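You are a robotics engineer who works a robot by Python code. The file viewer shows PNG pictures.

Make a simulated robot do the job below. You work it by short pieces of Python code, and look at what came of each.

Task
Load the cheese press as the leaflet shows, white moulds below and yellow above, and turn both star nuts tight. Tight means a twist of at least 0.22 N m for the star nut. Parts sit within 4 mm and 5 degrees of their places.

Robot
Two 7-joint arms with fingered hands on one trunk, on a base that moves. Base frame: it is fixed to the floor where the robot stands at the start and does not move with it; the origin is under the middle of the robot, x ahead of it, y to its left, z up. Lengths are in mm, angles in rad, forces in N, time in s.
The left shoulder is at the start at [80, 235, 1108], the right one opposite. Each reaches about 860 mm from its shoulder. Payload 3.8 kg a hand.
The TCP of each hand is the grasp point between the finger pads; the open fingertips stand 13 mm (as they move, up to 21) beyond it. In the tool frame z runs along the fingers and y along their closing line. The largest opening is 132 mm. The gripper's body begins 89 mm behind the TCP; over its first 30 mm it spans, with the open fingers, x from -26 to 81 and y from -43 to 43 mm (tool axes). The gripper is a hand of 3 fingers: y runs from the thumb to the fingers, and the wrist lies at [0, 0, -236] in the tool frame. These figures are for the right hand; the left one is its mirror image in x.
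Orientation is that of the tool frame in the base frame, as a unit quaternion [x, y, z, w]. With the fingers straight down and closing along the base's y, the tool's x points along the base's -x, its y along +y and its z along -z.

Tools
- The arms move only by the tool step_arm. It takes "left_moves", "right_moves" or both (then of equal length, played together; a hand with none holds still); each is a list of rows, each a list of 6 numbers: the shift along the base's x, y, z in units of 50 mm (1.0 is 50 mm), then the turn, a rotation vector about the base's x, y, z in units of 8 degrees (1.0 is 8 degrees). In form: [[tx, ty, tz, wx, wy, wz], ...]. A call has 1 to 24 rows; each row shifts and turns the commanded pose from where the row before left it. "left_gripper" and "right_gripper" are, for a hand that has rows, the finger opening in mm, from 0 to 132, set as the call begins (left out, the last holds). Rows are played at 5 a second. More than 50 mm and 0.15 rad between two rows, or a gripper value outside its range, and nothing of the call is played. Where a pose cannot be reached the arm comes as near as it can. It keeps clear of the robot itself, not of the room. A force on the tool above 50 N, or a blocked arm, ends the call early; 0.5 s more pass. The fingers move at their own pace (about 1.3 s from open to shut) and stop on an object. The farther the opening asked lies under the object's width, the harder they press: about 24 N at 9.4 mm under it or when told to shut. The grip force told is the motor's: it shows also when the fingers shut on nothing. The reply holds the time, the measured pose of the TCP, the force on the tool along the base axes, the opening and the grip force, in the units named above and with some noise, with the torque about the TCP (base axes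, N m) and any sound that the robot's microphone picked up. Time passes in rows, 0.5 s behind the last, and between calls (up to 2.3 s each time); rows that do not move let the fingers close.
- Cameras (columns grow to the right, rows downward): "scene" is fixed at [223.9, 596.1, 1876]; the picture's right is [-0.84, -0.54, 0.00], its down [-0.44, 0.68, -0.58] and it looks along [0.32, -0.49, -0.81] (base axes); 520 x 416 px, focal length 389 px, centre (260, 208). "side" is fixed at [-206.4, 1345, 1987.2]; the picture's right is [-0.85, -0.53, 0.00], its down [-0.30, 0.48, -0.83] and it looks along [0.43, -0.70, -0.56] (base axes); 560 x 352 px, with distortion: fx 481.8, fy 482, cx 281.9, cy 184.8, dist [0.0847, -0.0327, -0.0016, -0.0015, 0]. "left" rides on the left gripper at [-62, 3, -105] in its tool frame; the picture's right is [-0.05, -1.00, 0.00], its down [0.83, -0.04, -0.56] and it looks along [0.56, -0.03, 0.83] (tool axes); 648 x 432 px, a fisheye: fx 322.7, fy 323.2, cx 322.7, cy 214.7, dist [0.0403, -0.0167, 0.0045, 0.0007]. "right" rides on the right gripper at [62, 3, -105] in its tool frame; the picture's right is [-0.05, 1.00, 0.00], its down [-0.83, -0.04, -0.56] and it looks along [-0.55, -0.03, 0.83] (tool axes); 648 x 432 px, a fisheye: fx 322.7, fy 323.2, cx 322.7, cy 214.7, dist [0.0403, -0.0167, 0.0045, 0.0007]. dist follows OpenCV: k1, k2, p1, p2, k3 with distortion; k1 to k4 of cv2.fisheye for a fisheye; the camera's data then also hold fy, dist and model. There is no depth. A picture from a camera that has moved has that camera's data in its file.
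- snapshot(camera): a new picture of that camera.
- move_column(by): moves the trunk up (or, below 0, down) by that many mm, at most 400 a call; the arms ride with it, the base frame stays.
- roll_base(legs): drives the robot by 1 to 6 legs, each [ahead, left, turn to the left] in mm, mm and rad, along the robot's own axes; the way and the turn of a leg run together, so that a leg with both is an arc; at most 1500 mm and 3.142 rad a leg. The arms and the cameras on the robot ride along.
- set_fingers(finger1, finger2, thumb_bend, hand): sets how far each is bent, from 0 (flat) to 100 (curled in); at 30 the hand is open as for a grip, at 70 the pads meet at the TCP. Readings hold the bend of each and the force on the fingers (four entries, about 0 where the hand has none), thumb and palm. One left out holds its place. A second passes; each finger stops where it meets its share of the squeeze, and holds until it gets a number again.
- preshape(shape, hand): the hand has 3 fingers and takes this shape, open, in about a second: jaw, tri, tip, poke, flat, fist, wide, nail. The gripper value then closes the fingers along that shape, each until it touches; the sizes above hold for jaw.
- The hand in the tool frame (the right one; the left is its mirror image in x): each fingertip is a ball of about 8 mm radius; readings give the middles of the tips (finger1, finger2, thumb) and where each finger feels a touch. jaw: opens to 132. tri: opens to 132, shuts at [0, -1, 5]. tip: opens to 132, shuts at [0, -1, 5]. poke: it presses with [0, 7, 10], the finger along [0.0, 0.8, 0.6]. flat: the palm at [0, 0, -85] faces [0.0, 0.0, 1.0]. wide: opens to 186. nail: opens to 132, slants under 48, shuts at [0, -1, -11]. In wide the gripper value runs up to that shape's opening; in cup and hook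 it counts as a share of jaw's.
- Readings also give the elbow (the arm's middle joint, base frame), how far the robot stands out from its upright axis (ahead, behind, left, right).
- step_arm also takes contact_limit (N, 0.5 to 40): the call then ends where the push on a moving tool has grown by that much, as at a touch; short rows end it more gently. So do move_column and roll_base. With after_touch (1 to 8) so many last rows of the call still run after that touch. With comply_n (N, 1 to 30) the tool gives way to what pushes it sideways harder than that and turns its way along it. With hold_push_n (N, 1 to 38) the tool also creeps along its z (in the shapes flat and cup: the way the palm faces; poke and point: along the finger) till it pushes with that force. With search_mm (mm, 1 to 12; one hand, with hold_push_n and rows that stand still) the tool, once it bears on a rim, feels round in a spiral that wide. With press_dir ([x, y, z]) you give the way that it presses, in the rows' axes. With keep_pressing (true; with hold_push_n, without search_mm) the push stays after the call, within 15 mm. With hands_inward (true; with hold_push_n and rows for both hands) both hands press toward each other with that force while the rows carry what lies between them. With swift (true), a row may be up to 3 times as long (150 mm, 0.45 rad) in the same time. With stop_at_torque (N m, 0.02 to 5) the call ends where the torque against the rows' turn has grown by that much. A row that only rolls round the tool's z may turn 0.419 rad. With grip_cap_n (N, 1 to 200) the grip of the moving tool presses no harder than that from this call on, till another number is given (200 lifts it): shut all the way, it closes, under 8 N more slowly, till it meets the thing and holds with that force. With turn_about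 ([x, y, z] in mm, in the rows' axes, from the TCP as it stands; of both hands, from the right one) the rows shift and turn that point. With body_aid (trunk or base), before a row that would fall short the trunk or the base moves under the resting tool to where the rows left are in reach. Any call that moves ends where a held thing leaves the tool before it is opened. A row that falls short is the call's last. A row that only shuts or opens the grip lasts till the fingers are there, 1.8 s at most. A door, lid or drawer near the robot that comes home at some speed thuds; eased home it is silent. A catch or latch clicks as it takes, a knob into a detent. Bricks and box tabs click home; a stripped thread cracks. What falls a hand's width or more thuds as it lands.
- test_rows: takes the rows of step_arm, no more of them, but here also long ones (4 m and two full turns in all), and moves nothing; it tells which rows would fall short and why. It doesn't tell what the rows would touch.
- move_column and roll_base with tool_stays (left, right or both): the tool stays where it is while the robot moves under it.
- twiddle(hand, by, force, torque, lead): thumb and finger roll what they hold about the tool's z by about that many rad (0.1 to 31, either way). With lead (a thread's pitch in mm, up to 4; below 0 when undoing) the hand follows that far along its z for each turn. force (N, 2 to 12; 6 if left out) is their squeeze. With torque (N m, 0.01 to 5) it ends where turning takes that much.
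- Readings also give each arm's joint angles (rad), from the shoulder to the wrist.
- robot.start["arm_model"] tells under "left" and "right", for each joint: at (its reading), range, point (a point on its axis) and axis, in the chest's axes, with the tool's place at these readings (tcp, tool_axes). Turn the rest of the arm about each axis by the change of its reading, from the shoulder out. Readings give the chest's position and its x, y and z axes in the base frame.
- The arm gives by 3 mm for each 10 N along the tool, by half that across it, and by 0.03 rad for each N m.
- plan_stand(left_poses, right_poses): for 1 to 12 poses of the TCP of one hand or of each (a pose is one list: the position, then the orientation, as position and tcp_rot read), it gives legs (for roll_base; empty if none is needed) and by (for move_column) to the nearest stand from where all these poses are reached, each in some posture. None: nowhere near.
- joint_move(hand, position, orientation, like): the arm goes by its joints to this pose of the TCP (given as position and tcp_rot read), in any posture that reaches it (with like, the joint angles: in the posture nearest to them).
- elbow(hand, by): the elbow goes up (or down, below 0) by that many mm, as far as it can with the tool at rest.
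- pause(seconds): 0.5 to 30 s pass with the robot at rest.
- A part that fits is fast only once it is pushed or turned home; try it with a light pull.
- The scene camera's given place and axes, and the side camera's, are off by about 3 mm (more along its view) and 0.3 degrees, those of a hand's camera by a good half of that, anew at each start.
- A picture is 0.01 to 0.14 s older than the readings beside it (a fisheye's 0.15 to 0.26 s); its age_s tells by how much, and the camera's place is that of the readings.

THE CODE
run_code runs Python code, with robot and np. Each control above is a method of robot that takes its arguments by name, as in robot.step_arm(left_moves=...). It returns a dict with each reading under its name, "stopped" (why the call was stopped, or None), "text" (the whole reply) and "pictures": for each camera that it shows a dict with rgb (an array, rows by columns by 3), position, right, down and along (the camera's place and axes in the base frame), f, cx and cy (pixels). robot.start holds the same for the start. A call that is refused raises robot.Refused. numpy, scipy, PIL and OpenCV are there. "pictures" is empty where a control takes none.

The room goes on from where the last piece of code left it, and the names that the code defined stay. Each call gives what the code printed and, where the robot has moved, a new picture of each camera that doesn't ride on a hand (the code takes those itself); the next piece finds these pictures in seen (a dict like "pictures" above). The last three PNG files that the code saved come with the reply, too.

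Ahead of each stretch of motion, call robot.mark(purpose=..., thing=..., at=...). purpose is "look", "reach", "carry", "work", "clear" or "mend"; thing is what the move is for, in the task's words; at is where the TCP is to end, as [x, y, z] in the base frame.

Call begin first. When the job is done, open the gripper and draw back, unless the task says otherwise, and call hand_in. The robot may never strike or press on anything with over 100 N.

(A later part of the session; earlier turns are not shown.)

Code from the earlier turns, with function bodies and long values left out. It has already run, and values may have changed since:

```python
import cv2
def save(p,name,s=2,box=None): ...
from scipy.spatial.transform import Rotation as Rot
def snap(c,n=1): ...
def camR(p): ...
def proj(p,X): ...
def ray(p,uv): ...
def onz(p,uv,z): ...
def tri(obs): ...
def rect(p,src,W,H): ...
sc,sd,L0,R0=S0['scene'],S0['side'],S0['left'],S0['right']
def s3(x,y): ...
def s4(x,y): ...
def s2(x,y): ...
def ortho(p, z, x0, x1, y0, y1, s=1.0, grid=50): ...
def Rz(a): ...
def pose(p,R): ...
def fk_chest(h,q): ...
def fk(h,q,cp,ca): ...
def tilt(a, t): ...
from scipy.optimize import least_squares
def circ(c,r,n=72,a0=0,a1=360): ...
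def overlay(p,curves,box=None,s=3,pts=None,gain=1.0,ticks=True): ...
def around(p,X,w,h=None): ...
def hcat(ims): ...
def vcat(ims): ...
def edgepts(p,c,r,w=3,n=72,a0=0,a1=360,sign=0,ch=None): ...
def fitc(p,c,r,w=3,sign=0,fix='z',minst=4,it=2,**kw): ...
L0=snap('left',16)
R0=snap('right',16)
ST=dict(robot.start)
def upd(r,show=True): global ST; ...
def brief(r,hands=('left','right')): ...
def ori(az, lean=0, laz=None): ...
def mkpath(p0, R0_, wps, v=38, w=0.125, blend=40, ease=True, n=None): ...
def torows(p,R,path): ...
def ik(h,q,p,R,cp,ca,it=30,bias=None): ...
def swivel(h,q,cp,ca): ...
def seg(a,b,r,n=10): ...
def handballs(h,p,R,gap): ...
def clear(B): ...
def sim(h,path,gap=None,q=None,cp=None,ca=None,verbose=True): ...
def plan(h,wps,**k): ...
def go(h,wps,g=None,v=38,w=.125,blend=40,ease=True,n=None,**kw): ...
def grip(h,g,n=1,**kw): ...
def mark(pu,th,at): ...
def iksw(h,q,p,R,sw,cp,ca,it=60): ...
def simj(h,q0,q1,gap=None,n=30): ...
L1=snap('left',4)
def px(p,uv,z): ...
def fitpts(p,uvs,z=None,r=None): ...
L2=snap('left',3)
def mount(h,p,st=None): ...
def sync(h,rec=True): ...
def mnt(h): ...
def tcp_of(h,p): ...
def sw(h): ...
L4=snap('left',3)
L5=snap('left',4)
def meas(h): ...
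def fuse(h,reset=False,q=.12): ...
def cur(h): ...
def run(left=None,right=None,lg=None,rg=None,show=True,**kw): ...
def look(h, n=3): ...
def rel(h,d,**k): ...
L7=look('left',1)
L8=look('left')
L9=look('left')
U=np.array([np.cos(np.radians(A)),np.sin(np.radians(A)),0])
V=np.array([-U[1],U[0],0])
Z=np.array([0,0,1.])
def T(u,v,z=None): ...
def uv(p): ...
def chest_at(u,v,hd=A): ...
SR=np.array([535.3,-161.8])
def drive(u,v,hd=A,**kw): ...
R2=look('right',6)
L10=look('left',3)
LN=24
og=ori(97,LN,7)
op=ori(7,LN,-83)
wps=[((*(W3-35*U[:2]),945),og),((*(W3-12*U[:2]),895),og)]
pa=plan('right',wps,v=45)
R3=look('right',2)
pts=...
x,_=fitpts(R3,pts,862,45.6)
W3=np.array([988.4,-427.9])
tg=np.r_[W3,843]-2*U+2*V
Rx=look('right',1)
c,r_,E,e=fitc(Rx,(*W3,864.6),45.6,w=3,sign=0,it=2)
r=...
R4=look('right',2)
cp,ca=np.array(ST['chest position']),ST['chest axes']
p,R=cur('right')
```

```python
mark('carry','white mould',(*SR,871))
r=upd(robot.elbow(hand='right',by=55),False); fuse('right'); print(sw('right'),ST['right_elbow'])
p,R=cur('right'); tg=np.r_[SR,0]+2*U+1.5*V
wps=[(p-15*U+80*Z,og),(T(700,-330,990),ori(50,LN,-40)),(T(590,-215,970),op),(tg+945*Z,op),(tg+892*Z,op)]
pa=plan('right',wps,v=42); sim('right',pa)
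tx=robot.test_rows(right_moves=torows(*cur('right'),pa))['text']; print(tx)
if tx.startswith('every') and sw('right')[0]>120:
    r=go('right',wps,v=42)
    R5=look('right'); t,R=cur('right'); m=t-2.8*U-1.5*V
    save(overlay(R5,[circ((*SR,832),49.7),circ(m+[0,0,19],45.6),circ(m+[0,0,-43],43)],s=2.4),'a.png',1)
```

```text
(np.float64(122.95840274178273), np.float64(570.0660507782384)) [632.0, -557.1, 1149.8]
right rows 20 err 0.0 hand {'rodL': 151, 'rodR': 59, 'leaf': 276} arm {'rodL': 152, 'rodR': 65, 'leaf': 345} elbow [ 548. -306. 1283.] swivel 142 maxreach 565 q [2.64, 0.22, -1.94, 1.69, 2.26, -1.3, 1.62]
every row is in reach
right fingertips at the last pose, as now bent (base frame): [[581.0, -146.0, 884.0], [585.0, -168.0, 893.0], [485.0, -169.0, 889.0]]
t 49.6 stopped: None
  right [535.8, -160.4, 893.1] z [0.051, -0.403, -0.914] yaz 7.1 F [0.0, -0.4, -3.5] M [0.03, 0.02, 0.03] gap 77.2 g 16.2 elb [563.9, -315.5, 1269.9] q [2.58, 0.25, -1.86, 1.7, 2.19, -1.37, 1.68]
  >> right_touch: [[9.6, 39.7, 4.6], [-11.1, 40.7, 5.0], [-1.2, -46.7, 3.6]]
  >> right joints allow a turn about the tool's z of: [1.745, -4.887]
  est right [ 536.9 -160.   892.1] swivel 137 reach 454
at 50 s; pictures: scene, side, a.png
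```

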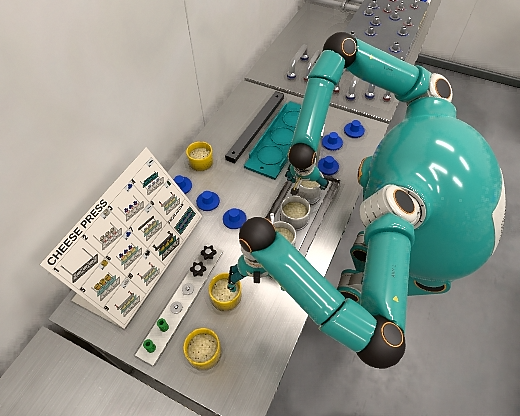

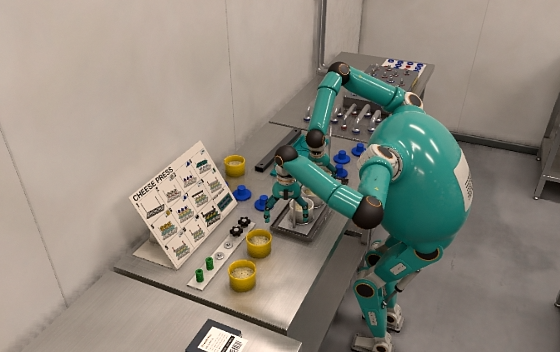

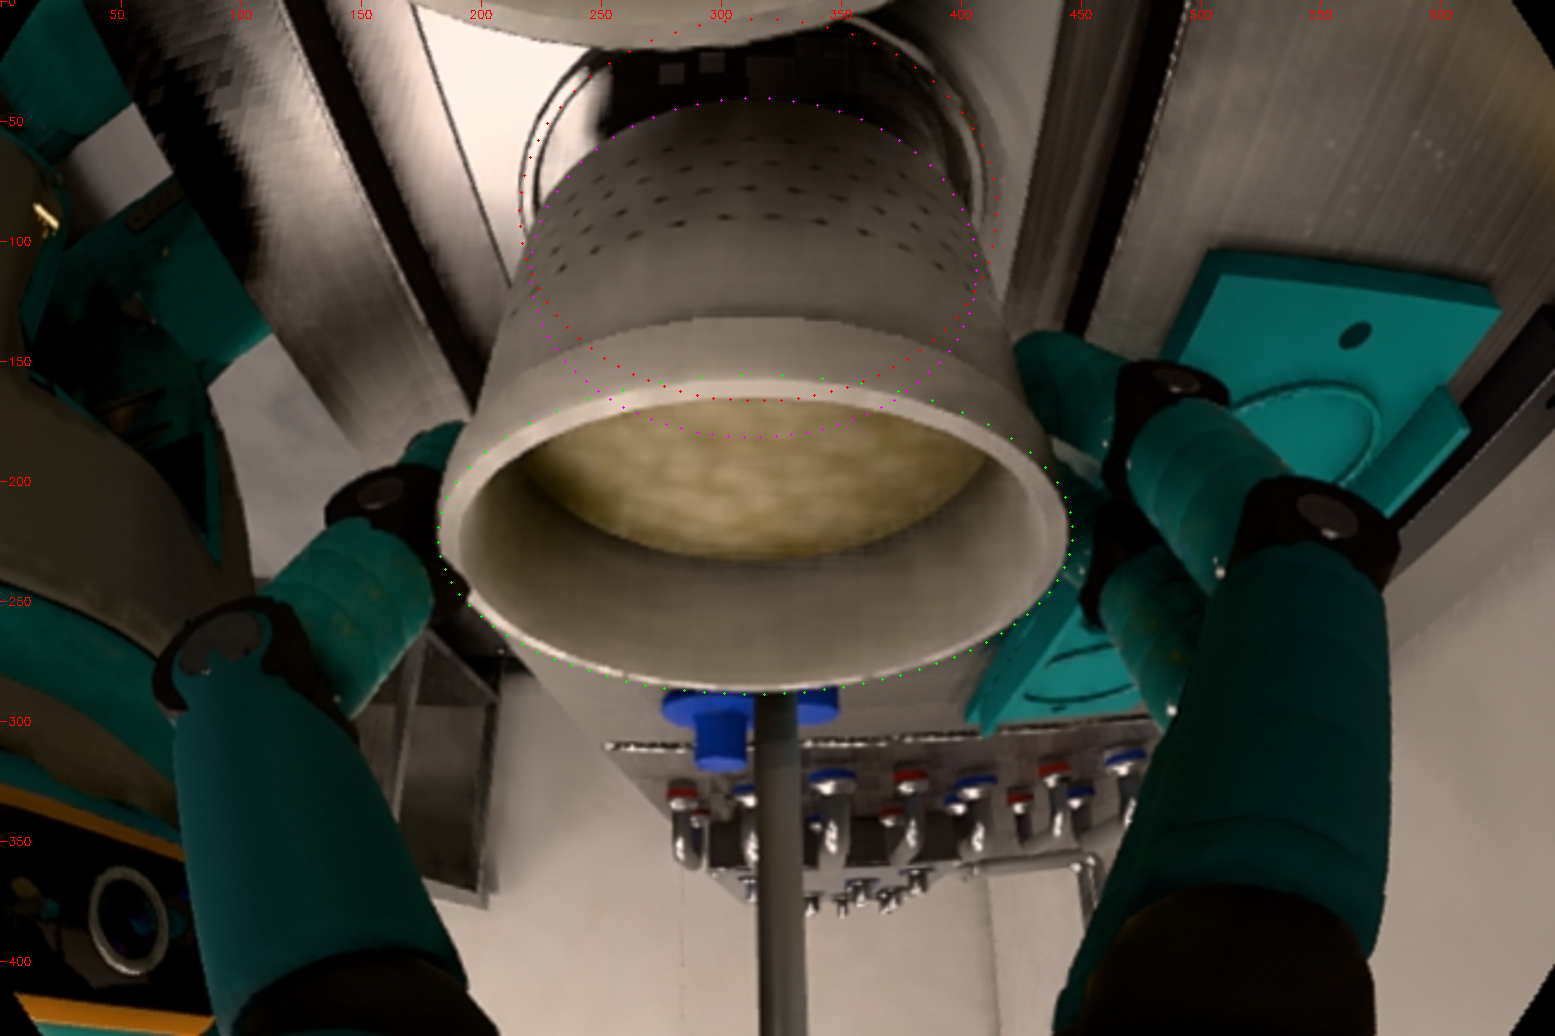

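```python
def sN(k,*pts): return np.array([[(x+.5)/k-.5,(y+.5)/k-.5] for x,y in pts])
pts=sN(2.4,(519,200),(522,160),(531,125),(558,80),(588,52),(852,15),(900,38),(948,88),(978,145),(987,190))
print(fitpts(R5,pts,830),fitpts(R5,pts,830,49.7),m)
x,_=fitpts(R5,pts,830,49.7)
save(overlay(R5,[circ(x,49.7),circ(m+[0,0,-43],43)],(200,0,430,140),s=6,gain=1.5),'a.png',1)
```

```text
(array([ 533.7, -156.6,   48. ]), np.float64(0.4114448568649678)) (array([ 533.9, -160. ,  825.3]), np.float64(0.4265364602777879)) [ 534.3 -161.9  892.1]
at 50 s; pictures: a.png
```

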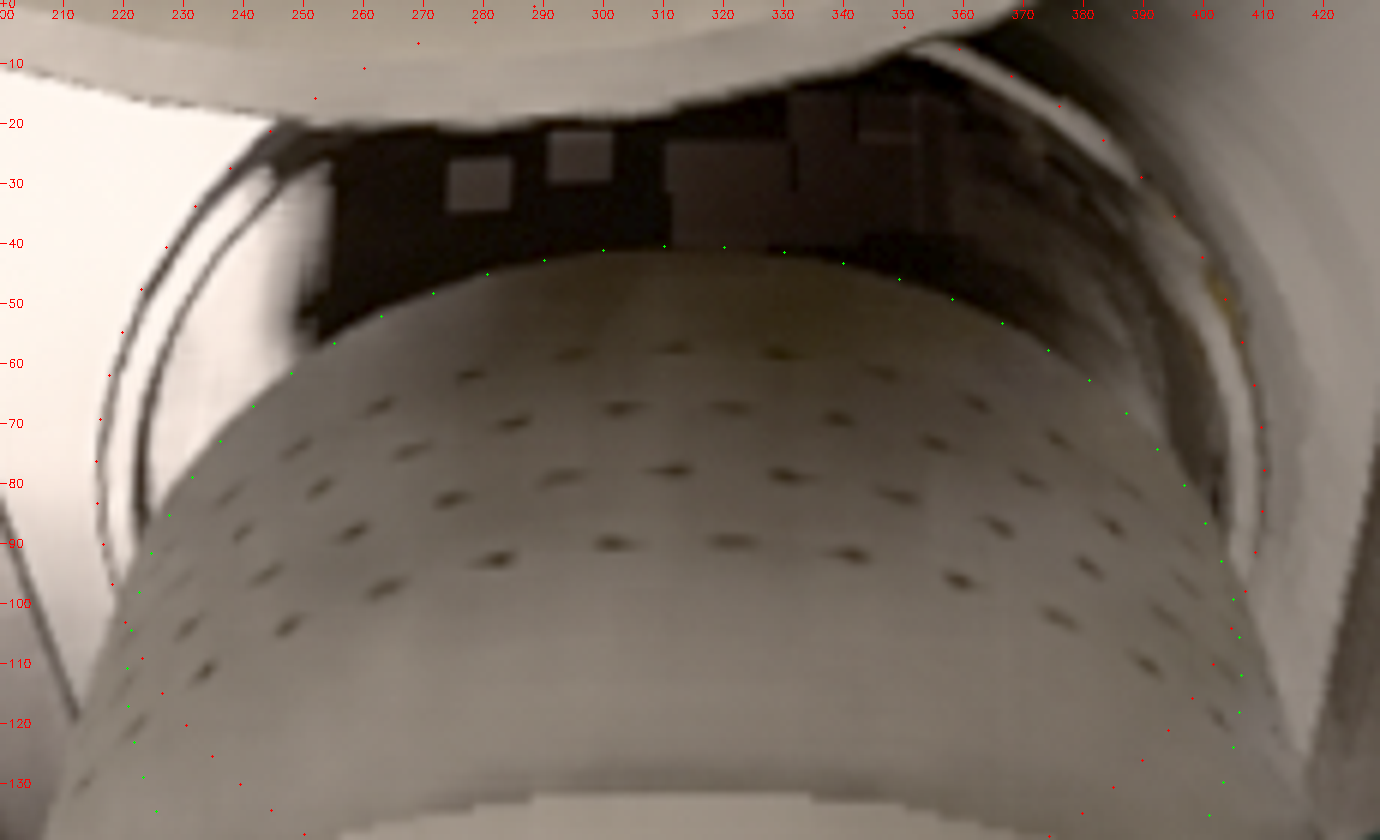

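```python
pts=sN(6,(0,62),(200,110),(400,130),(600,118),(800,78),(920,40),(1010,3))+[200,0]
print(fitpts(R5,pts,890),fitpts(R5,pts,890,45.6))
p,R=cur('right'); d=np.array([-.5,2.3,0])
r=go('right',[(p+d-10*Z,R),(p+d-25*Z,R)],v=6,ease=False,blend=2,contact_limit=3.5)
R6=look('right'); t,R=cur('right')
save(overlay(R6,[],(160,0,470,170),s=5,gain=1.5),'a.png',1)
```

```text
(array([520.2, -54.7,  38.5]), np.float64(0.04811271423123742)) (array([518.7, -53.5, 876.7]), np.float64(0.05739015047183926))
t 51.3 stopped: stopped in row 5 (right hand): the force on the tool changed by as much as was asked; the commanded pose now lies on the row's line, as far along as the tool got
  right [537.4, -159.8, 870.8] z [0.052, -0.403, -0.914] yaz 7.2 F [-0.7, 0.8, -2.0] M [-0.02, 0.01, 0.01] gap 77.3 g 16.0 elb [567.5, -308.5, 1254.8] q [2.55, 0.22, -1.88, 1.69, 2.16, -1.34, 1.69]
  >> right_touch: [[8.9, 40.4, 5.1], [-11.0, 40.7, 5.3], [-1.1, -46.7, 3.9]]
  >> right joints allow a turn about the tool's z of: [1.745, -4.887]
  >> stopped in row 5 (right hand): the force on the tool changed by as much as was asked; the commanded pose now lies on the row's line, as far along as the tool got
  est right [ 537.5 -159.4  871.3] swivel 136 reach 456
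at 51 s; pictures: scene, side, a.png
```

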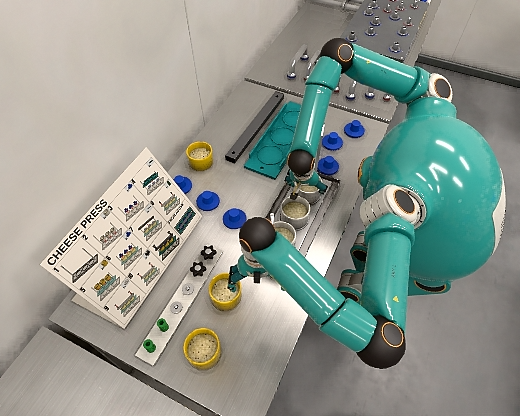

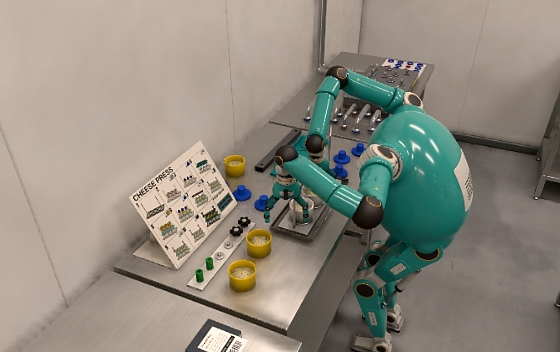

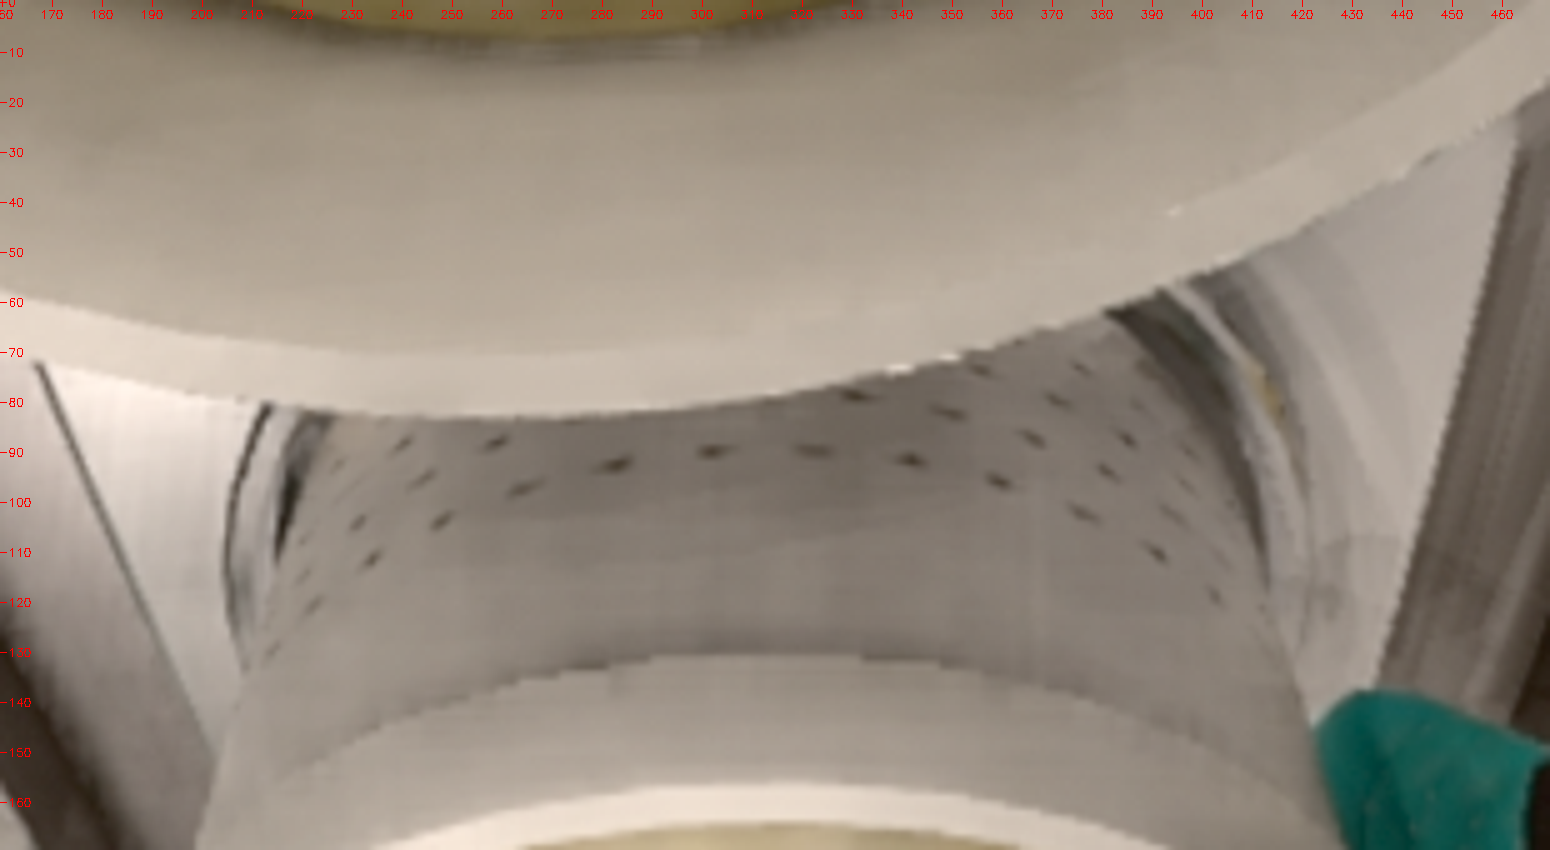

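```python
BL=[-.5,-.5,1]
FR={}
ims=[]
for nm,c0 in [('F1',(533,-333)),('F2',(574,-445)),('F3',(533,-556))]:
    c,r_,E,e=fitc(R2,(*c0,810),39,w=3,sign=-1,ch=BL); print(nm,'disc',c,r_,e); FR[nm]=c[:2]
    ims.append(overlay(R2,[circ(c,r_),circ((*c[:2],848),16.5)],around(R2,c,36),6,gain=1.6))
# curd in the held/placed moulds
print('curd',fitpts(L7,sN(2,(497,270),(520,345),(570,388),(645,407),(730,380),(780,325),(795,260)),838,41.5))
print('curd',fitpts(L1,sN(2,(357,215),(375,280),(430,335),(510,357),(590,325),(630,270)),838,41.5))
print('inner rim',fitpts(L7,sN(2,(467,295),(500,200),(560,157),(645,138),(735,160),(800,220),(823,300),(790,395),(720,450),(645,464),(555,440),(495,385)),862))
ims2=[overlay(L9,[circ((686,38,810),39),circ((686,38,848),16.5),circ((686,38,810),16.5)],(0,0,115,115),4,gain=1.6),overlay(R5,[circ((*FR['F1'],810),39),circ((*FR['F1'],848),16.5)],(260,270,375,335),6,gain=1.6)]
save(vcat([hcat(ims),hcat(ims2)]),'a.png',1)
# knuckle places in the tool frame
pos,M=mnt('left')
for uvp,xx in [((1095,535),-10),((967,413),-9),((185,440),-22),((307,325),-21)]:
    d=L8['tcp'][1].inv().apply(ray(L8,s2(*uvp))[0]); print(pos+d*(xx-pos[0])/d[0])
```

```text
F1 disc [ 536.2 -334.2  810. ] 39.581426885433196 0.14042177202375328
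F2 disc [ 578.1 -451.4  810. ] 39.27010963715934 0.13991720850438227
F3 disc [ 535.1 -556.8  810. ] 39.47360872769798 0.16253042387975825
curd (array([396.5, 376.4, 831.7]), np.float64(0.4452940964530896))
curd (array([448.3, 227.9, 832. ]), np.float64(0.41025859350310157))
inner rim (array([396.2, 375.3,  41.9]), np.float64(0.7974636192506637))
[-10.  -63.4 -49.4]
[ -9.  -56.3 -16.5]
[-22.   55.5 -52. ]
[-21.   54.6 -18.3]
at 51 s; pictures: a.png
```

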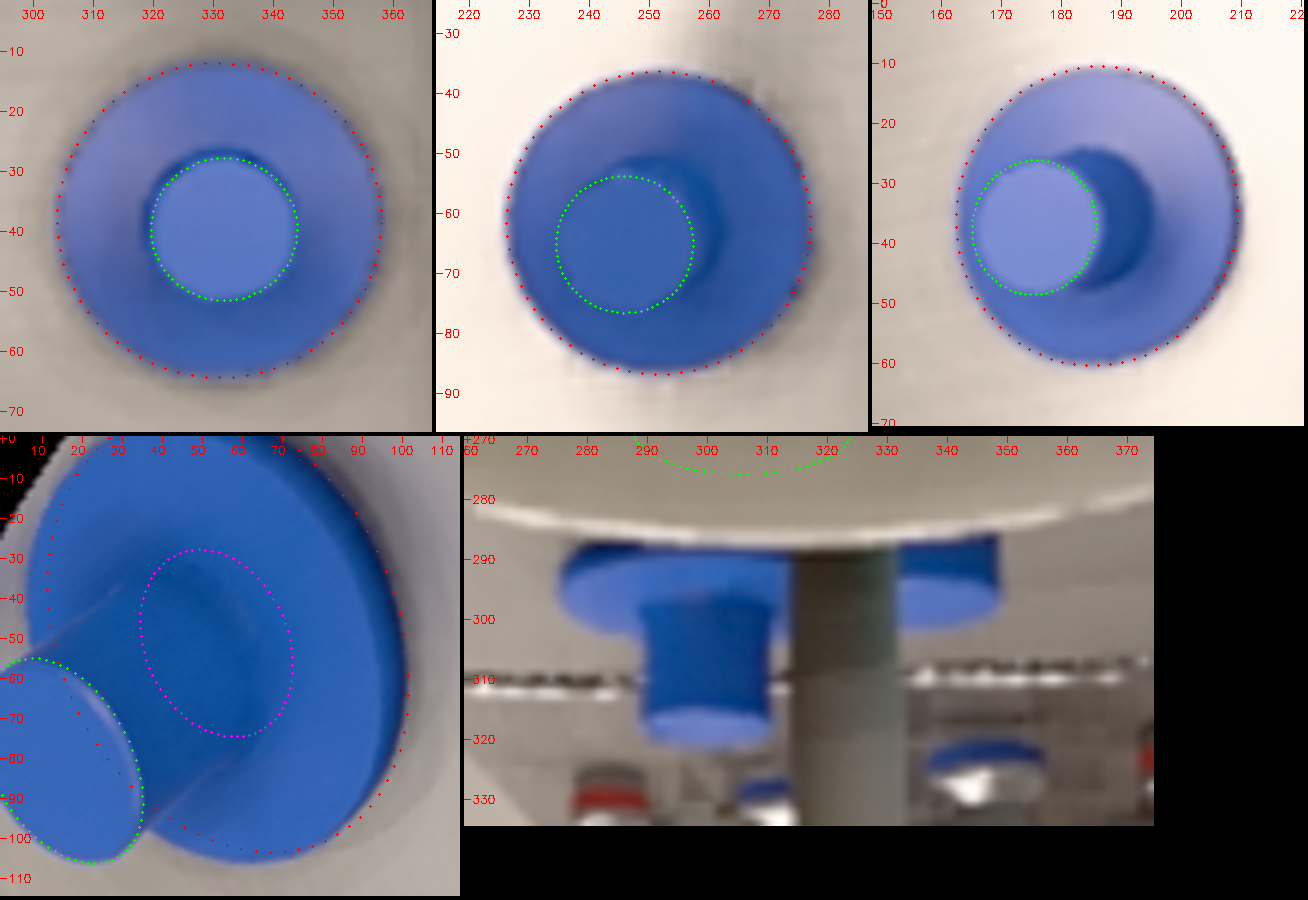

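```python
def orl(h,az,ln):  # lean with the wrist toward the camera's side
    return ori(az,ln,az-90 if h=='right' else az+90)
mark('clear','white mould',(*SR,950))
r=rel('right',(0,0,-1),g=106,ease=False,n=3,show=False); print(ST['right_finger_gap'])
p,R=cur('right'); F=FR['F2']; o=orl('right',7,10)
wps=[(p+75*Z+8*V,R),(T(650,-215,975),orl('right',7,18)),(T(650,-400,965),o),((*F,925),o),((*F,882),o)]
pa=plan('right',wps,v=45); sim('right',pa)
mark('reach','follower',(*F,838))
r=go('right',wps,v=45)
R7=look('right',2)
c,r_,E,e=fitc(R7,(*F,810),39.5,w=5,sign=-1,ch=BL); print(c,r_,e)
save(overlay(R7,[circ(c,r_),circ((*c[:2],848),16.5)],s=2,gain=1.4),'a.png',1)
```

```text
106.2
right rows 16 err 0.0 hand {'rodL': 148, 'rodR': 63, 'leaf': 248} arm {'rodL': 149, 'rodR': 58, 'leaf': 322} elbow [ 536. -671. 1256.] swivel 120 maxreach 522 q [2.5, 1.4, -2.14, 2.48, 1.66, -1.24, 1.43]
t 56.7 stopped: None
  right [579.7, -451.1, 884.4] z [0.024, -0.175, -0.984] yaz 7.2 F [-0.3, -0.3, -0.5] M [0.04, 0.0, 0.0] gap 106.2 g 0.0 elb [537.9, -672.0, 1253.7] q [2.48, 1.41, -2.1, 2.48, 1.66, -1.26, 1.43]
  >> right joints allow a turn about the tool's z of: [1.571, -4.363]
  est right [ 578.5 -451.3  882.8] swivel 119 reach 258
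[ 578.6 -445.9  810. ] 39.473956648821705 0.16608666800300398
at 57 s; pictures: scene, side, a.png
```

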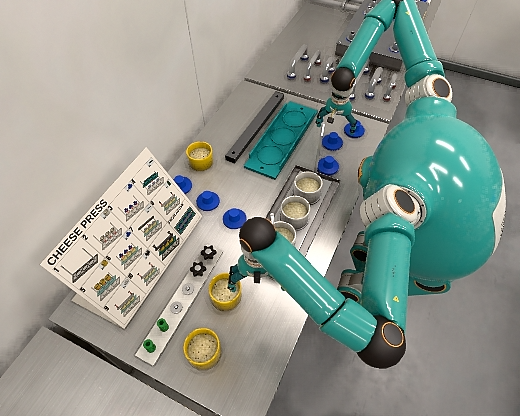

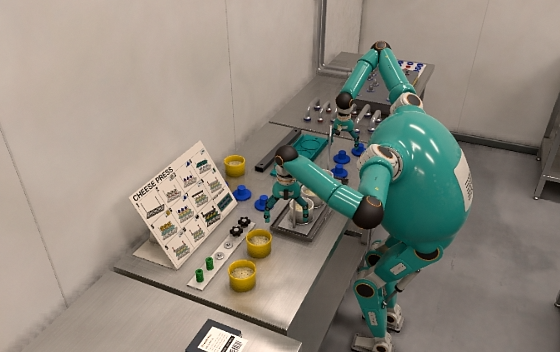

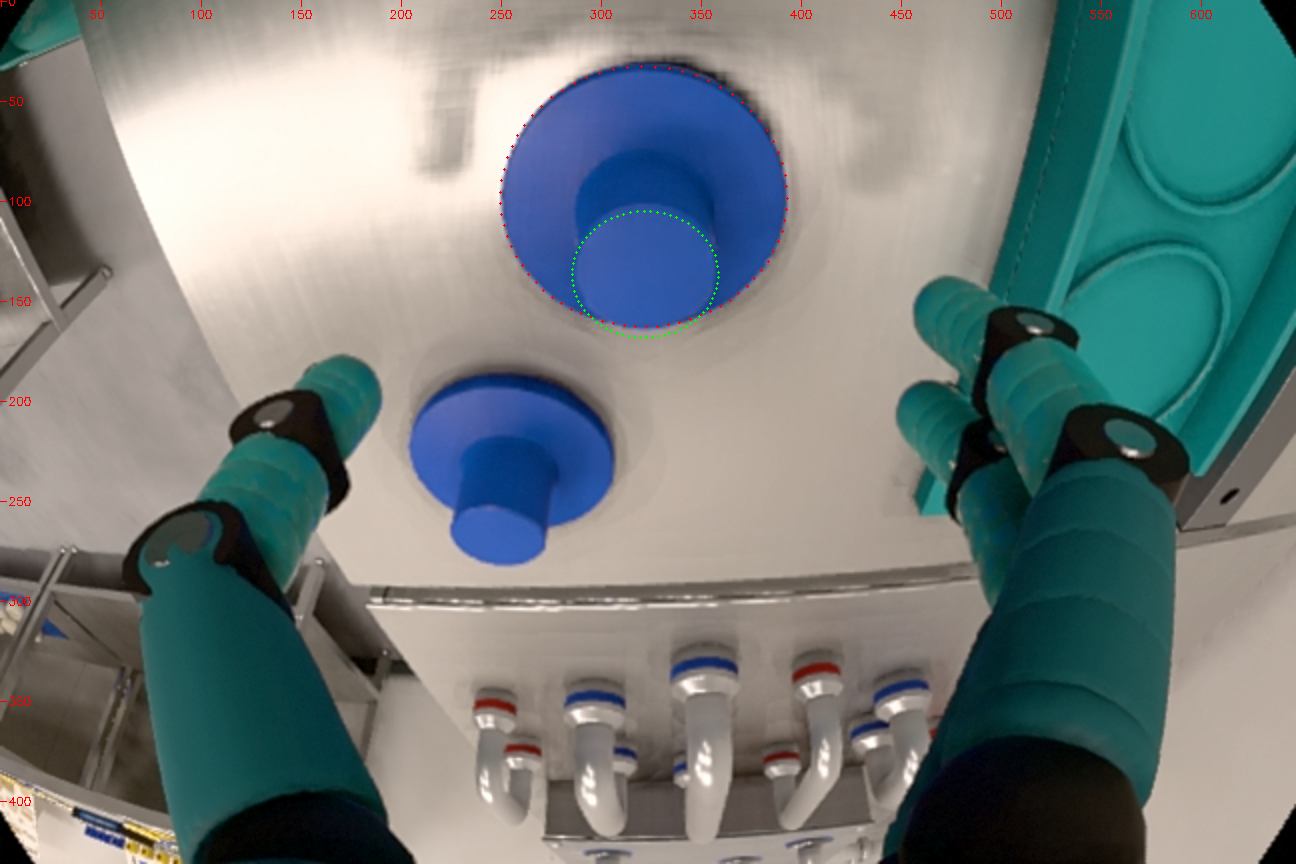

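```python
def autofit(p,c,r,w=2.5,**k):
    c,r,E,e=fitc(p,c,r,w=w,**k); return c,r,E,e
T0=lambda h,p: dict(p,tcp=tcp_of(h,p),hand=h)
PIC={'R0':T0('right',R0),'L0':T0('left',L0),'L1':T0('left',L1),'L2':T0('left',L2),'L4':T0('left',L4),'L5':T0('left',L5)}
for n in ['R2','R3','R5','R7']: PIC[n]=dict(globals()[n],hand='right')
for n in ['L7','L8','L9','L10']: PIC[n]=dict(globals()[n],hand='left')
PIC['sc']=dict(sc,hand='scene'); PIC['sd']=dict(sd,hand='side')
OBS=[]; tiles=[]
def addc(pn,fn,c,r,w=2.5,show=True,**k):
    p=PIC[pn]; c,r,E,e=fitc(p,c,r,w=w,**k); u=proj(p,c)[0]
    OBS.append((pn,fn,u,r/np.linalg.norm(c-p['position'])))
    hw=np.abs(proj(p,circ(c,r))-u).max()*1.35+2
    im=overlay(p,[circ(c,r,36)],around(p,c,hw),90/hw,gain=1.5,ticks=False); cv2.putText(im,pn+' '+fn,(2,12),0,.45,(255,255,0),1); tiles.append(im)
    print(pn,fn,c,'%.1f %.2f'%(r,e))
def addp(pn,fn,u): OBS.append((pn,fn,np.array(u,float),None))
def sheet(name,n=8):
    save(vcat([hcat(tiles[i:i+n]) for i in range(0,len(tiles),n)]),name,1); tiles.clear()
for f in FR: addc('R2',f,(*FR[f],848),16.3,w=1.5,minst=2)
addc('R7','F2',(*px(R7,s2(645,265),848)[:2],848),16.3,w=2.5,minst=2)
addc('R7','F3',(*px(R7,s2(498,535),848)[:2],848),16.3,w=2,minst=2)
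for f,a in [('F1',(430,383)),('F4',(847,502)),('F5',(823,584))]: addc('R0',f,(*px(R0,s2(*a),848)[:2],848),16.3,w=1.5,minst=2)
for f,a in [('F1',(988,477)),('F2',(1000,405)),('F3',(1067,369)),('F4',(703,638)),('F5',(622,585))]: addc('sc',f,(*px(sc,s3(*a),848)[:2],848),16.3,w=1,minst=2)
for pn in ['L1','L7','sd']: addc(pn,'W2',(396.7,375.4,862) if pn!='sd' else (394.6,372.8,862),45.6,w=1.5)
addc('L10','Y1',(*px(L10,s2(386,88),862)[:2],862),45.6,w=4)
addc('sc','Y1',(553.7,271,862),45.6,w=1.5,sign=-1,ch=[.5,.5,-1]); 
addc('R2','Y3',(*px(R2,sN(2.4,(1023,657))[0],862)[:2],862),45.6,w=1.5)
addc('R0','Y3',(938,-102,862),45.6,w=1.5)
addc('sc','Y3',(938,-102,862),45.6,w=1.2)
addc('R2','W3',(989,-429,862),45.6,w=1.2,sign=-1)
for f,z,a in [('pL',812,(967,397)),('pR',812,(476,411)),('bL',828,(941,547)),('bR',828,(491,549)),('rodR',1090,(1149,213))]:
    addc('R2',f,px(R2,sN(2.4,a)[0],z),6 if f!='rodR' else 4.5,w=1.5,sign=1 if f!='rodR' else -1)
for f,z,a in [('pL',812,(614,525)),('pR',812,(316,553)),('bL',828,(625,611)),('bR',828,(347,625))]:
    addc('R0',f,px(R0,s2(*a),z),6,w=1.2,sign=1)
for f,z,a in [('pL',812,(786,504)),('pR',812,(905,326)),('bL',828,(700,457)),('bR',828,(831,289))]:
    addc('sc',f,px(sc,s3(*a),z),6,w=1,sign=1)
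addc('R5','pL',px(R5,sN(2.4,(1355,335))[0],812),6,w=2,sign=1)
addc('R7','bR',px(R7,s2(1229,497),828),6,w=2,sign=1)
sheet('a.png')
```

```text
R2 F1 [ 536.3 -334.6  848. ] 16.2 0.27
R2 F2 [ 577.2 -450.6  848. ] 16.5 0.48
R2 F3 [ 535.2 -555.4  848. ] 16.0 0.18
R7 F2 [ 578.8 -443.8  848. ] 16.2 0.18
R7 F3 [ 536.5 -545.3  848. ] 16.2 0.18
R0 F1 [ 532.6 -331.3  848. ] 16.5 0.39
R0 F4 [686.   37.6 848. ] 16.8 0.28
R0 F5 [803.   27.6 848. ] 16.8 0.30
sc F1 [ 534.6 -335.8  848. ] 16.2 0.32
sc F2 [ 577. -454.  848.] 16.3 0.34
sc F3 [ 533.7 -560.9  848. ] 17.1 0.41
sc F4 [687.   38.7 848. ] 16.5 0.42
sc F5 [804.2  28.7 848. ] 16.8 0.42
L1 W2 [396.7 375.6 862. ] 45.4 0.22
L7 W2 [396.7 374.6 862. ] 45.5 0.19
sd W2 [396.5 369.6 862. ] 43.9 0.65
L10 Y1 [557.  268.8 862. ] 47.4 0.70
sc Y1 [551.8 271.6 862. ] 47.0 0.59
R2 Y3 [ 943.  -105.7  862. ] 44.7 0.66
R0 Y3 [ 940.1 -101.6  862. ] 43.7 1.14
sc Y3 [ 938.7 -103.7  862. ] 43.2 1.41
R2 W3 [ 989.3 -429.9  862. ] 46.5 0.36
R2 pL [ 732.1 -192.3  812. ] 6.3 0.19
R2 pR [ 768.9 -551.1  812. ] 6.1 0.12
R2 bL [ 852.5 -191.6  828. ] 5.5 0.22
R2 bR [ 884.1 -548.2  828. ] 5.6 0.06
R2 rodR [ 542.6 -234.  1090. ] 4.0 0.08
R0 pL [ 732.4 -191.8  812. ] 5.0 0.43
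R0 pR [ 768.3 -550.7  812. ] 6.2 0.06
R0 bL [ 850.8 -190.   828. ] 5.3 0.46
R0 bR [ 881.  -545.6  828. ] 5.3 0.33
sc pL [ 732.  -196.8  812. ] 5.6 0.78
sc pR [ 770.3 -557.6  812. ] 5.9 0.43
sc bL [ 852.  -189.9  828. ] 5.7 0.22
sc bR [ 886.1 -551.   828. ] 4.9 0.48
R5 pL [ 724.9 -183.9  812. ] 6.2 0.11
R7 bR [ 878.2 -539.8  828. ] 5.7 0.23
at 57 s; pictures: a.png
```

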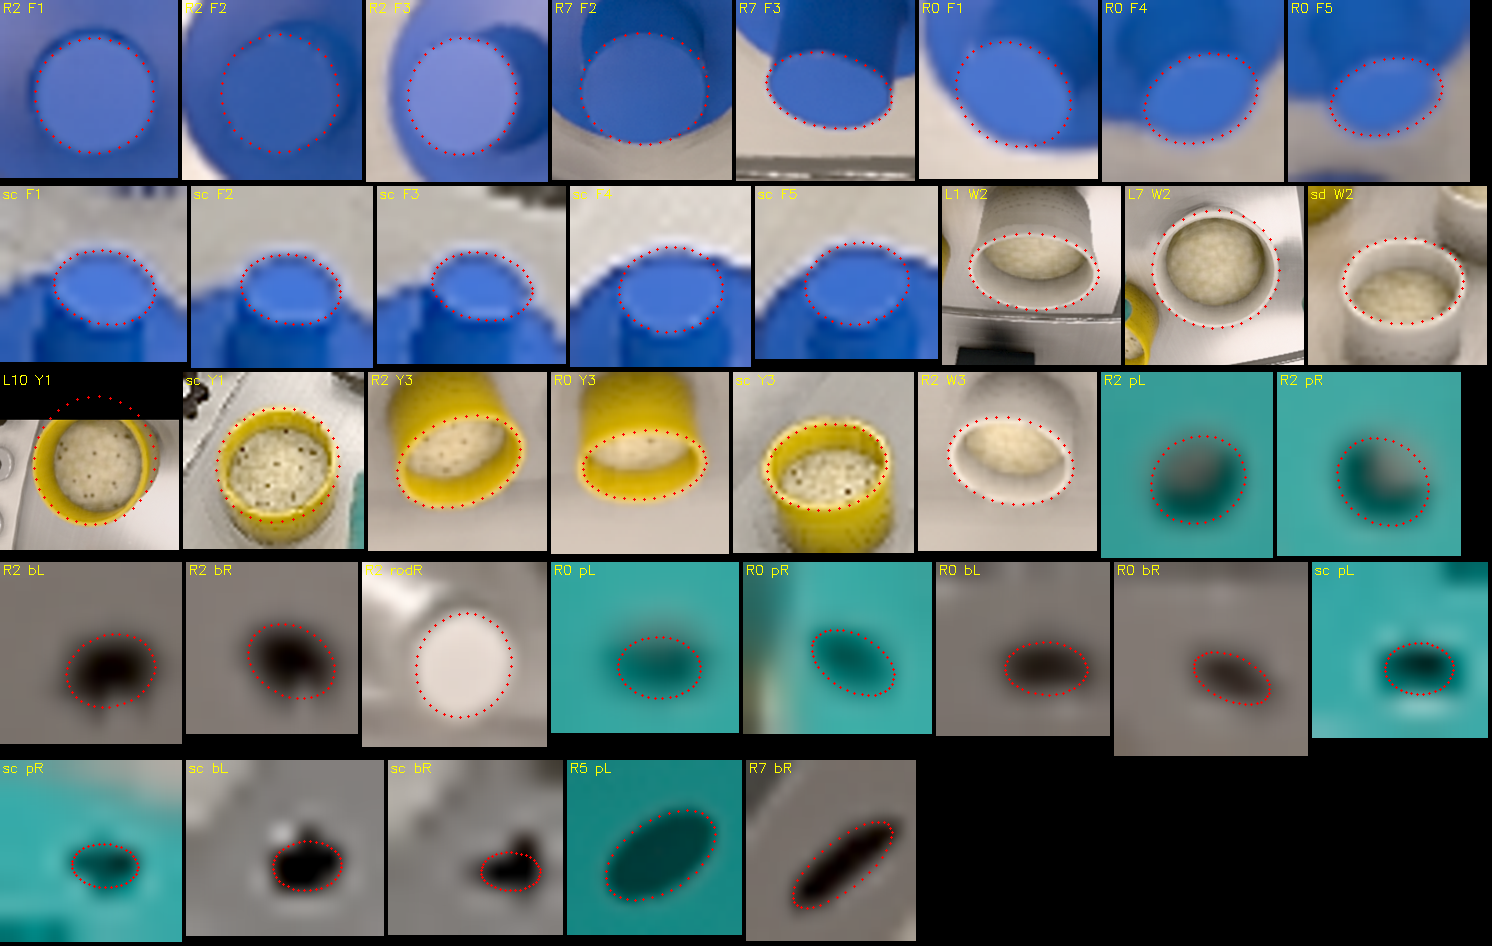

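```python
bad={('sd','W2'),('L10','Y1'),('R0','Y3'),('sc','Y3'),('R0','pL'),('sc','pL'),('sc','bR'),('R2','Y3'),('sc','Y1'),('R2','W3')}
OBS=[o for o in OBS if (o[0],o[1]) not in bad]
addp('sc','rodR',s3(971,372)); addp('sd','rodR',s4(923,103)); addp('R0','rodR',s2(490,608))
addp('sc','rodL',np.array([235+185/5-.4,110+522/5-.4])); addp('sd','rodL',np.array([265+(759-579)/6-.4,110+357/6-.4]))
for f,a in [('F1',(957,263)),('F2',(968,208)),('F3',(1041,180)),('F4',(657,389)),('F5',(567,349)),('bL',(646,257)),('bR',(786,123))]: addp('sd',f,s4(*a))
CAL={k:np.zeros(6) for k in('left','right','scene','side')}
def corr(p,cal,noise=None):
    # cal: shift (camera axes) and small turn (camera axes)
    M=camR(p); q=dict(p); d=cal if noise is None else cal+noise
    q['position']=p['position']+d[:3]@M
    q['right'],q['down'],q['along']=Rot.from_rotvec(d[3:]).as_matrix().T@M
    return q
GROUPS={'knob':lambda f:f[0]=='F','plate':lambda f:f in('pL','pR'),'bar':lambda f:f in('bL','bR'),'rod':lambda f:f in('rodL','rodR')}
def BA(verbose=True):
    global PT
    fs=sorted({o[1] for o in OBS}); fs=[f for f in fs if sum(o[1]==f for o in OBS)>1]; ob=[o for o in OBS if o[1] in fs]
    pn=sorted({o[0] for o in ob if PIC[o[0]]['hand'] in('left','right')}); ck=list(CAL)
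    X0=[tri([(PIC[o[0]],o[2]) for o in ob if o[1]==f])[0] for f in fs]
    x0=np.r_[np.zeros(6*len(ck)+6*len(pn)),np.ravel(X0)]
    def unpack(x):
        c={k:x[6*i:6*i+6]*[1,1,1,1e-3,1e-3,1e-3] for i,k in enumerate(ck)}; o=6*len(ck)
        n={k:x[o+6*i:o+6*i+6]*[1,1,1,1e-3,1e-3,1e-3] for i,k in enumerate(pn)}; o+=6*len(pn)
        return c,n,{f:x[o+3*i:o+3*i+3] for i,f in enumerate(fs)}
    def res(x,det=False):
        c,n,X=unpack(x); Q={k:corr(PIC[k],c[PIC[k]['hand']],n.get(k)) for k in {o[0] for o in ob}}; r=[]
        for k,f,u,ar in ob:
            e=proj(Q[k],X[f])[0]-u; r+=list(e/(.35 if ar else .6))
            if det and np.abs(e).max()>.6: print('   ',k,f,e)
        for k in ck: r+=list(c[k]/([1.2,1.2,1.2,2e-3,2e-3,2e-3] if k in('left','right') else [2.5,2.5,5,4e-3,4e-3,4e-3]))
        for k in pn: r+=list(n[k]/[.7,.7,.7,2e-3,2e-3,2e-3])
        for g in GROUPS.values():
            z=np.array([X[f][2] for f in fs if g(f)]); r+=list((z-z.mean())/.2) if len(z) else []
        return np.array(r)
    o=least_squares(res,x0,loss='soft_l1'); c,n,X=unpack(o.x); PT=X
    if verbose:
        res(o.x,True)
        for k in ck: print(k,c[k][:3],c[k][3:]*1e3)
        for k in pn: print(' ',k,n[k][:3],n[k][3:]*1e3)
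        for f in fs: print(f,X[f],uv(X[f]),[round(ar*np.linalg.norm(X[f]-PIC[k]['position']),1) for k,ff,u,ar in ob if ff==f and ar])
    return c,n
c_,n_=BA()
```

```text
R2 F2 [0.1 0.8]
    sc rodR [-0.3 -0.6]
    sd bR [-0.8 -0. ]
left [0. 0. 0.] [-0.  0. -0.]
right [1.6 1.1 1. ] [ 0.2  1.7 -1.3]
scene [-1.  -0.3  0.7] [-3.4 -3.5  1.9]
side [-0.3  0.5 -1. ] [-1.5 -2.2 -0.8]
  L1 [ 0. -0.  0.] [ 0.   0.1 -0. ]
  L7 [-0.  0.  0.] [-0. -0. -0.]
  R0 [0.2 0.1 0.1] [ 0.9 -0.1 -1. ]
  R2 [ 0.2 -0.3  0.1] [-0.1  1.1 -0.3]
  R5 [ 0.5  0.3 -0.3] [-0.4  1.2  0.7]
  R7 [-0.4  0.2  0.5] [-0.1 -0.7 -0.6]
F1 [ 537.5 -331.6  842.2] [ 493.1 -394.6] [np.float64(16.4), np.float64(16.7), np.float64(16.2)]
F2 [ 580.4 -448.9  842.2] [ 521.3 -516.3] [np.float64(16.7), np.float64(17.0), np.float64(16.3)]
F3 [ 536.6 -555.   842.2] [ 465.  -616.3] [np.float64(16.2), np.float64(17.0), np.float64(17.1)]
F4 [691.2  42.4 842.2] [691.2 -42.2] [np.float64(17.0), np.float64(16.6)]
F5 [809.2  32.5 842.2] [807.1 -66.4] [np.float64(17.1), np.float64(16.8)]
W2 [396.7 374.2 863. ] [439.3 323.1] [np.float64(45.1), np.float64(45.2)]
bL [ 856.4 -186.6  823.3] [ 827.2 -289.6] [np.float64(5.6), np.float64(5.4), np.float64(5.7)]
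bR [ 888.6 -546.   823.3] [ 815.5 -650.2] [np.float64(5.7), np.float64(5.4), np.float64(5.9)]
pL [ 733.7 -188.3  808.6] [ 705.3 -276.3] [np.float64(6.3), np.float64(6.5)]
pR [ 772.2 -549.1  808.6] [ 699.5 -639.2] [np.float64(6.2), np.float64(6.2), np.float64(5.9)]
rodL [ 499.   127.4 1085.9] [510.8  65.6] []
rodR [ 543.7 -229.8 1085.9] [ 511.7 -294.3] [np.float64(4.1)]
at 57 s; pictures: none, as the robot has not moved
```

```python
CAL.update(c_)
_look=look
def look(h,n=3):
    p=_look(h,n); q=corr(p,CAL[h]); q['raw']=dict(p,hand=h); return q
def fixed(c,n=4):
    p=snap(c,n); q=corr(p,CAL[c]); q['raw']=dict(p,hand=c); return q
RODS=[PT['rodL'][:2].copy(),PT['rodR'][:2].copy()]; RTOP=1087
R7=look('right',2)
c,r_,E,e=fitc(R7,(580,-448.5,842.2),16.4,w=2.5,minst=2); print(c,r_,e)
F=c[:2]; tg=np.r_[F,835]+1.0*V+1.5*U
mark('reach','follower',tg)
r=go('right',[(tg,o)],v=16,g=52)
r=grip('right',0,grip_cap_n=12); fuse('right')
R8=look('right',2)
c,r_,E,e=fitc(R8,(*F,842.2),16.4,w=4,minst=2); print(c,r_,e,cur('right')[0])
save(overlay(R8,[circ(c,r_),circ((*c[:2],808),39.5)],s=2,gain=1.4),'a.png',1)
```

```text
[ 581.1 -448.5  842.2] 16.87711966878048 0.26071672968061854
t 58.2 stopped: None
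  right [582.4, -445.9, 834.4] z [0.024, -0.175, -0.984] yaz 7.2 F [-0.5, -0.1, 0.5] M [0.03, 0.01, 0.01] gap 52.2 g 0.1 elb [564.0, -654.8, 1233.4] q [2.37, 1.31, -2.16, 2.45, 1.51, -1.16, 1.52]
  >> right joints allow a turn about the tool's z of: [1.396, -4.538]
  est right [ 582.2 -447.   834.7] swivel 123 reach 266
t 59.7 stopped: None
  right [582.3, -446.0, 834.5] z [0.024, -0.175, -0.984] yaz 7.2 F [-0.3, 0.5, 0.2] M [0.01, 0.0, -0.01] gap 29.0 g 7.0 elb [564.0, -654.8, 1233.4] q [2.37, 1.31, -2.16, 2.45, 1.51, -1.16, 1.52]
  >> left_mean force: [0.19, -0.02, 0.28]
  >> right_mean force: [-0.13, 0.0, 0.17]
  >> right_touch: [[8.2, 12.9, 6.4], [-8.7, 14.9, 4.2], [-0.9, -16.8, 3.8]]
  >> right joints allow a turn about the tool's z of: [1.396, -4.538]
[ 582.4 -449.6  842.2] 17.20417542515996 0.09397971921449155 [ 582.  -446.9  834.6]
at 60 s; pictures: scene, side, a.png
```

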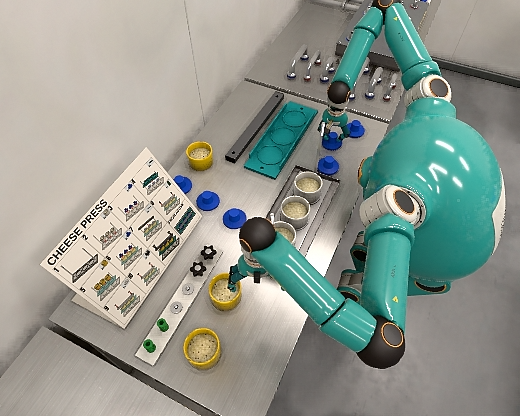

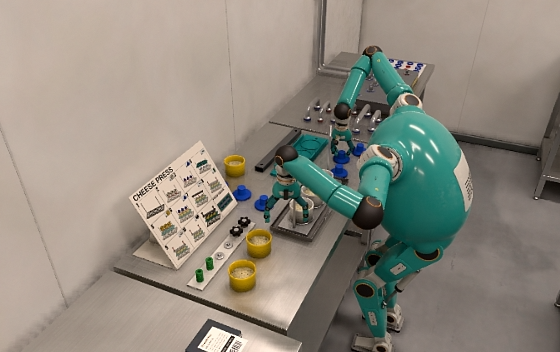

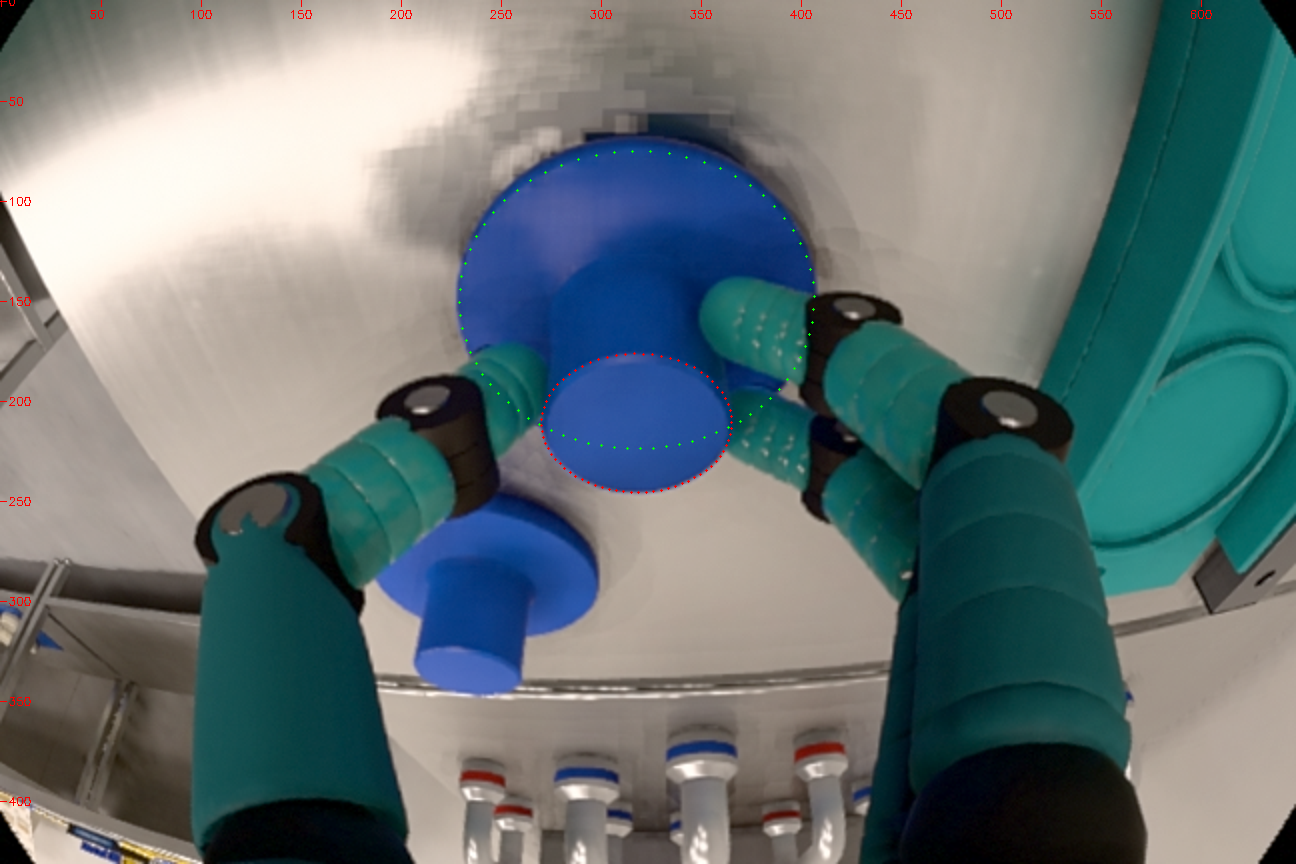

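```python
p,R=cur('right'); off=np.r_[c[:2],0]-np.r_[p[:2],0]; MR=np.array([534.8,-161.0]); tg=np.r_[MR,0]-off
wps=[(p+70*Z,o),(T(635,-410,965),o),(T(635,-215,975),o),(tg+960*Z,o),(tg+934*Z,o)]
pa=plan('right',wps,v=45); sim('right',pa+[(tg+895*Z,o)])
mark('carry','follower',tg+895*Z)
r=go('right',wps,v=45)
R9=look('right'); t,R=cur('right')
k,kr,E,e=fitc(R9,t+off+7.6*Z,17.2,w=3,minst=2); print('knob',k,kr,e)
save(overlay(R9,[circ((*MR,890),45.4),circ((*MR,890),42),circ(k,kr),circ(k-42.2*Z,39.8)],s=2.4,gain=1.3),'a.png',1)
```

```text
right rows 16 err 0.0 hand {'rodL': 179, 'rodR': 38, 'leaf': 282} arm {'rodL': 208, 'rodR': 52, 'leaf': 351} elbow [ 580. -367. 1285.] swivel 133 maxreach 489 q [2.58, 0.42, -1.84, 1.9, 2.1, -1.14, 1.74]
t 63.1 stopped: None
  right [534.3, -157.6, 934.6] z [0.019, -0.167, -0.986] yaz 6.6 F [0.1, -0.4, 0.6] M [-0.01, -0.01, 0.0] gap 26.7 g 11.3 elb [572.4, -382.0, 1302.1] q [2.62, 0.48, -1.78, 1.89, 2.15, -1.22, 1.71]
  >> right_touch: [[8.6, 13.0, 5.3], [-8.8, 15.4, 4.3], [-0.8, -17.0, 4.3]]
  >> right joints allow a turn about the tool's z of: [1.571, -4.887]
  est right [ 534.1 -158.1  933.8] swivel 132 reach 412
knob [ 535.  -161.3  941.4] 17.391063416812205 0.16778060457142985
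at 63 s; pictures: scene, side, a.png
```

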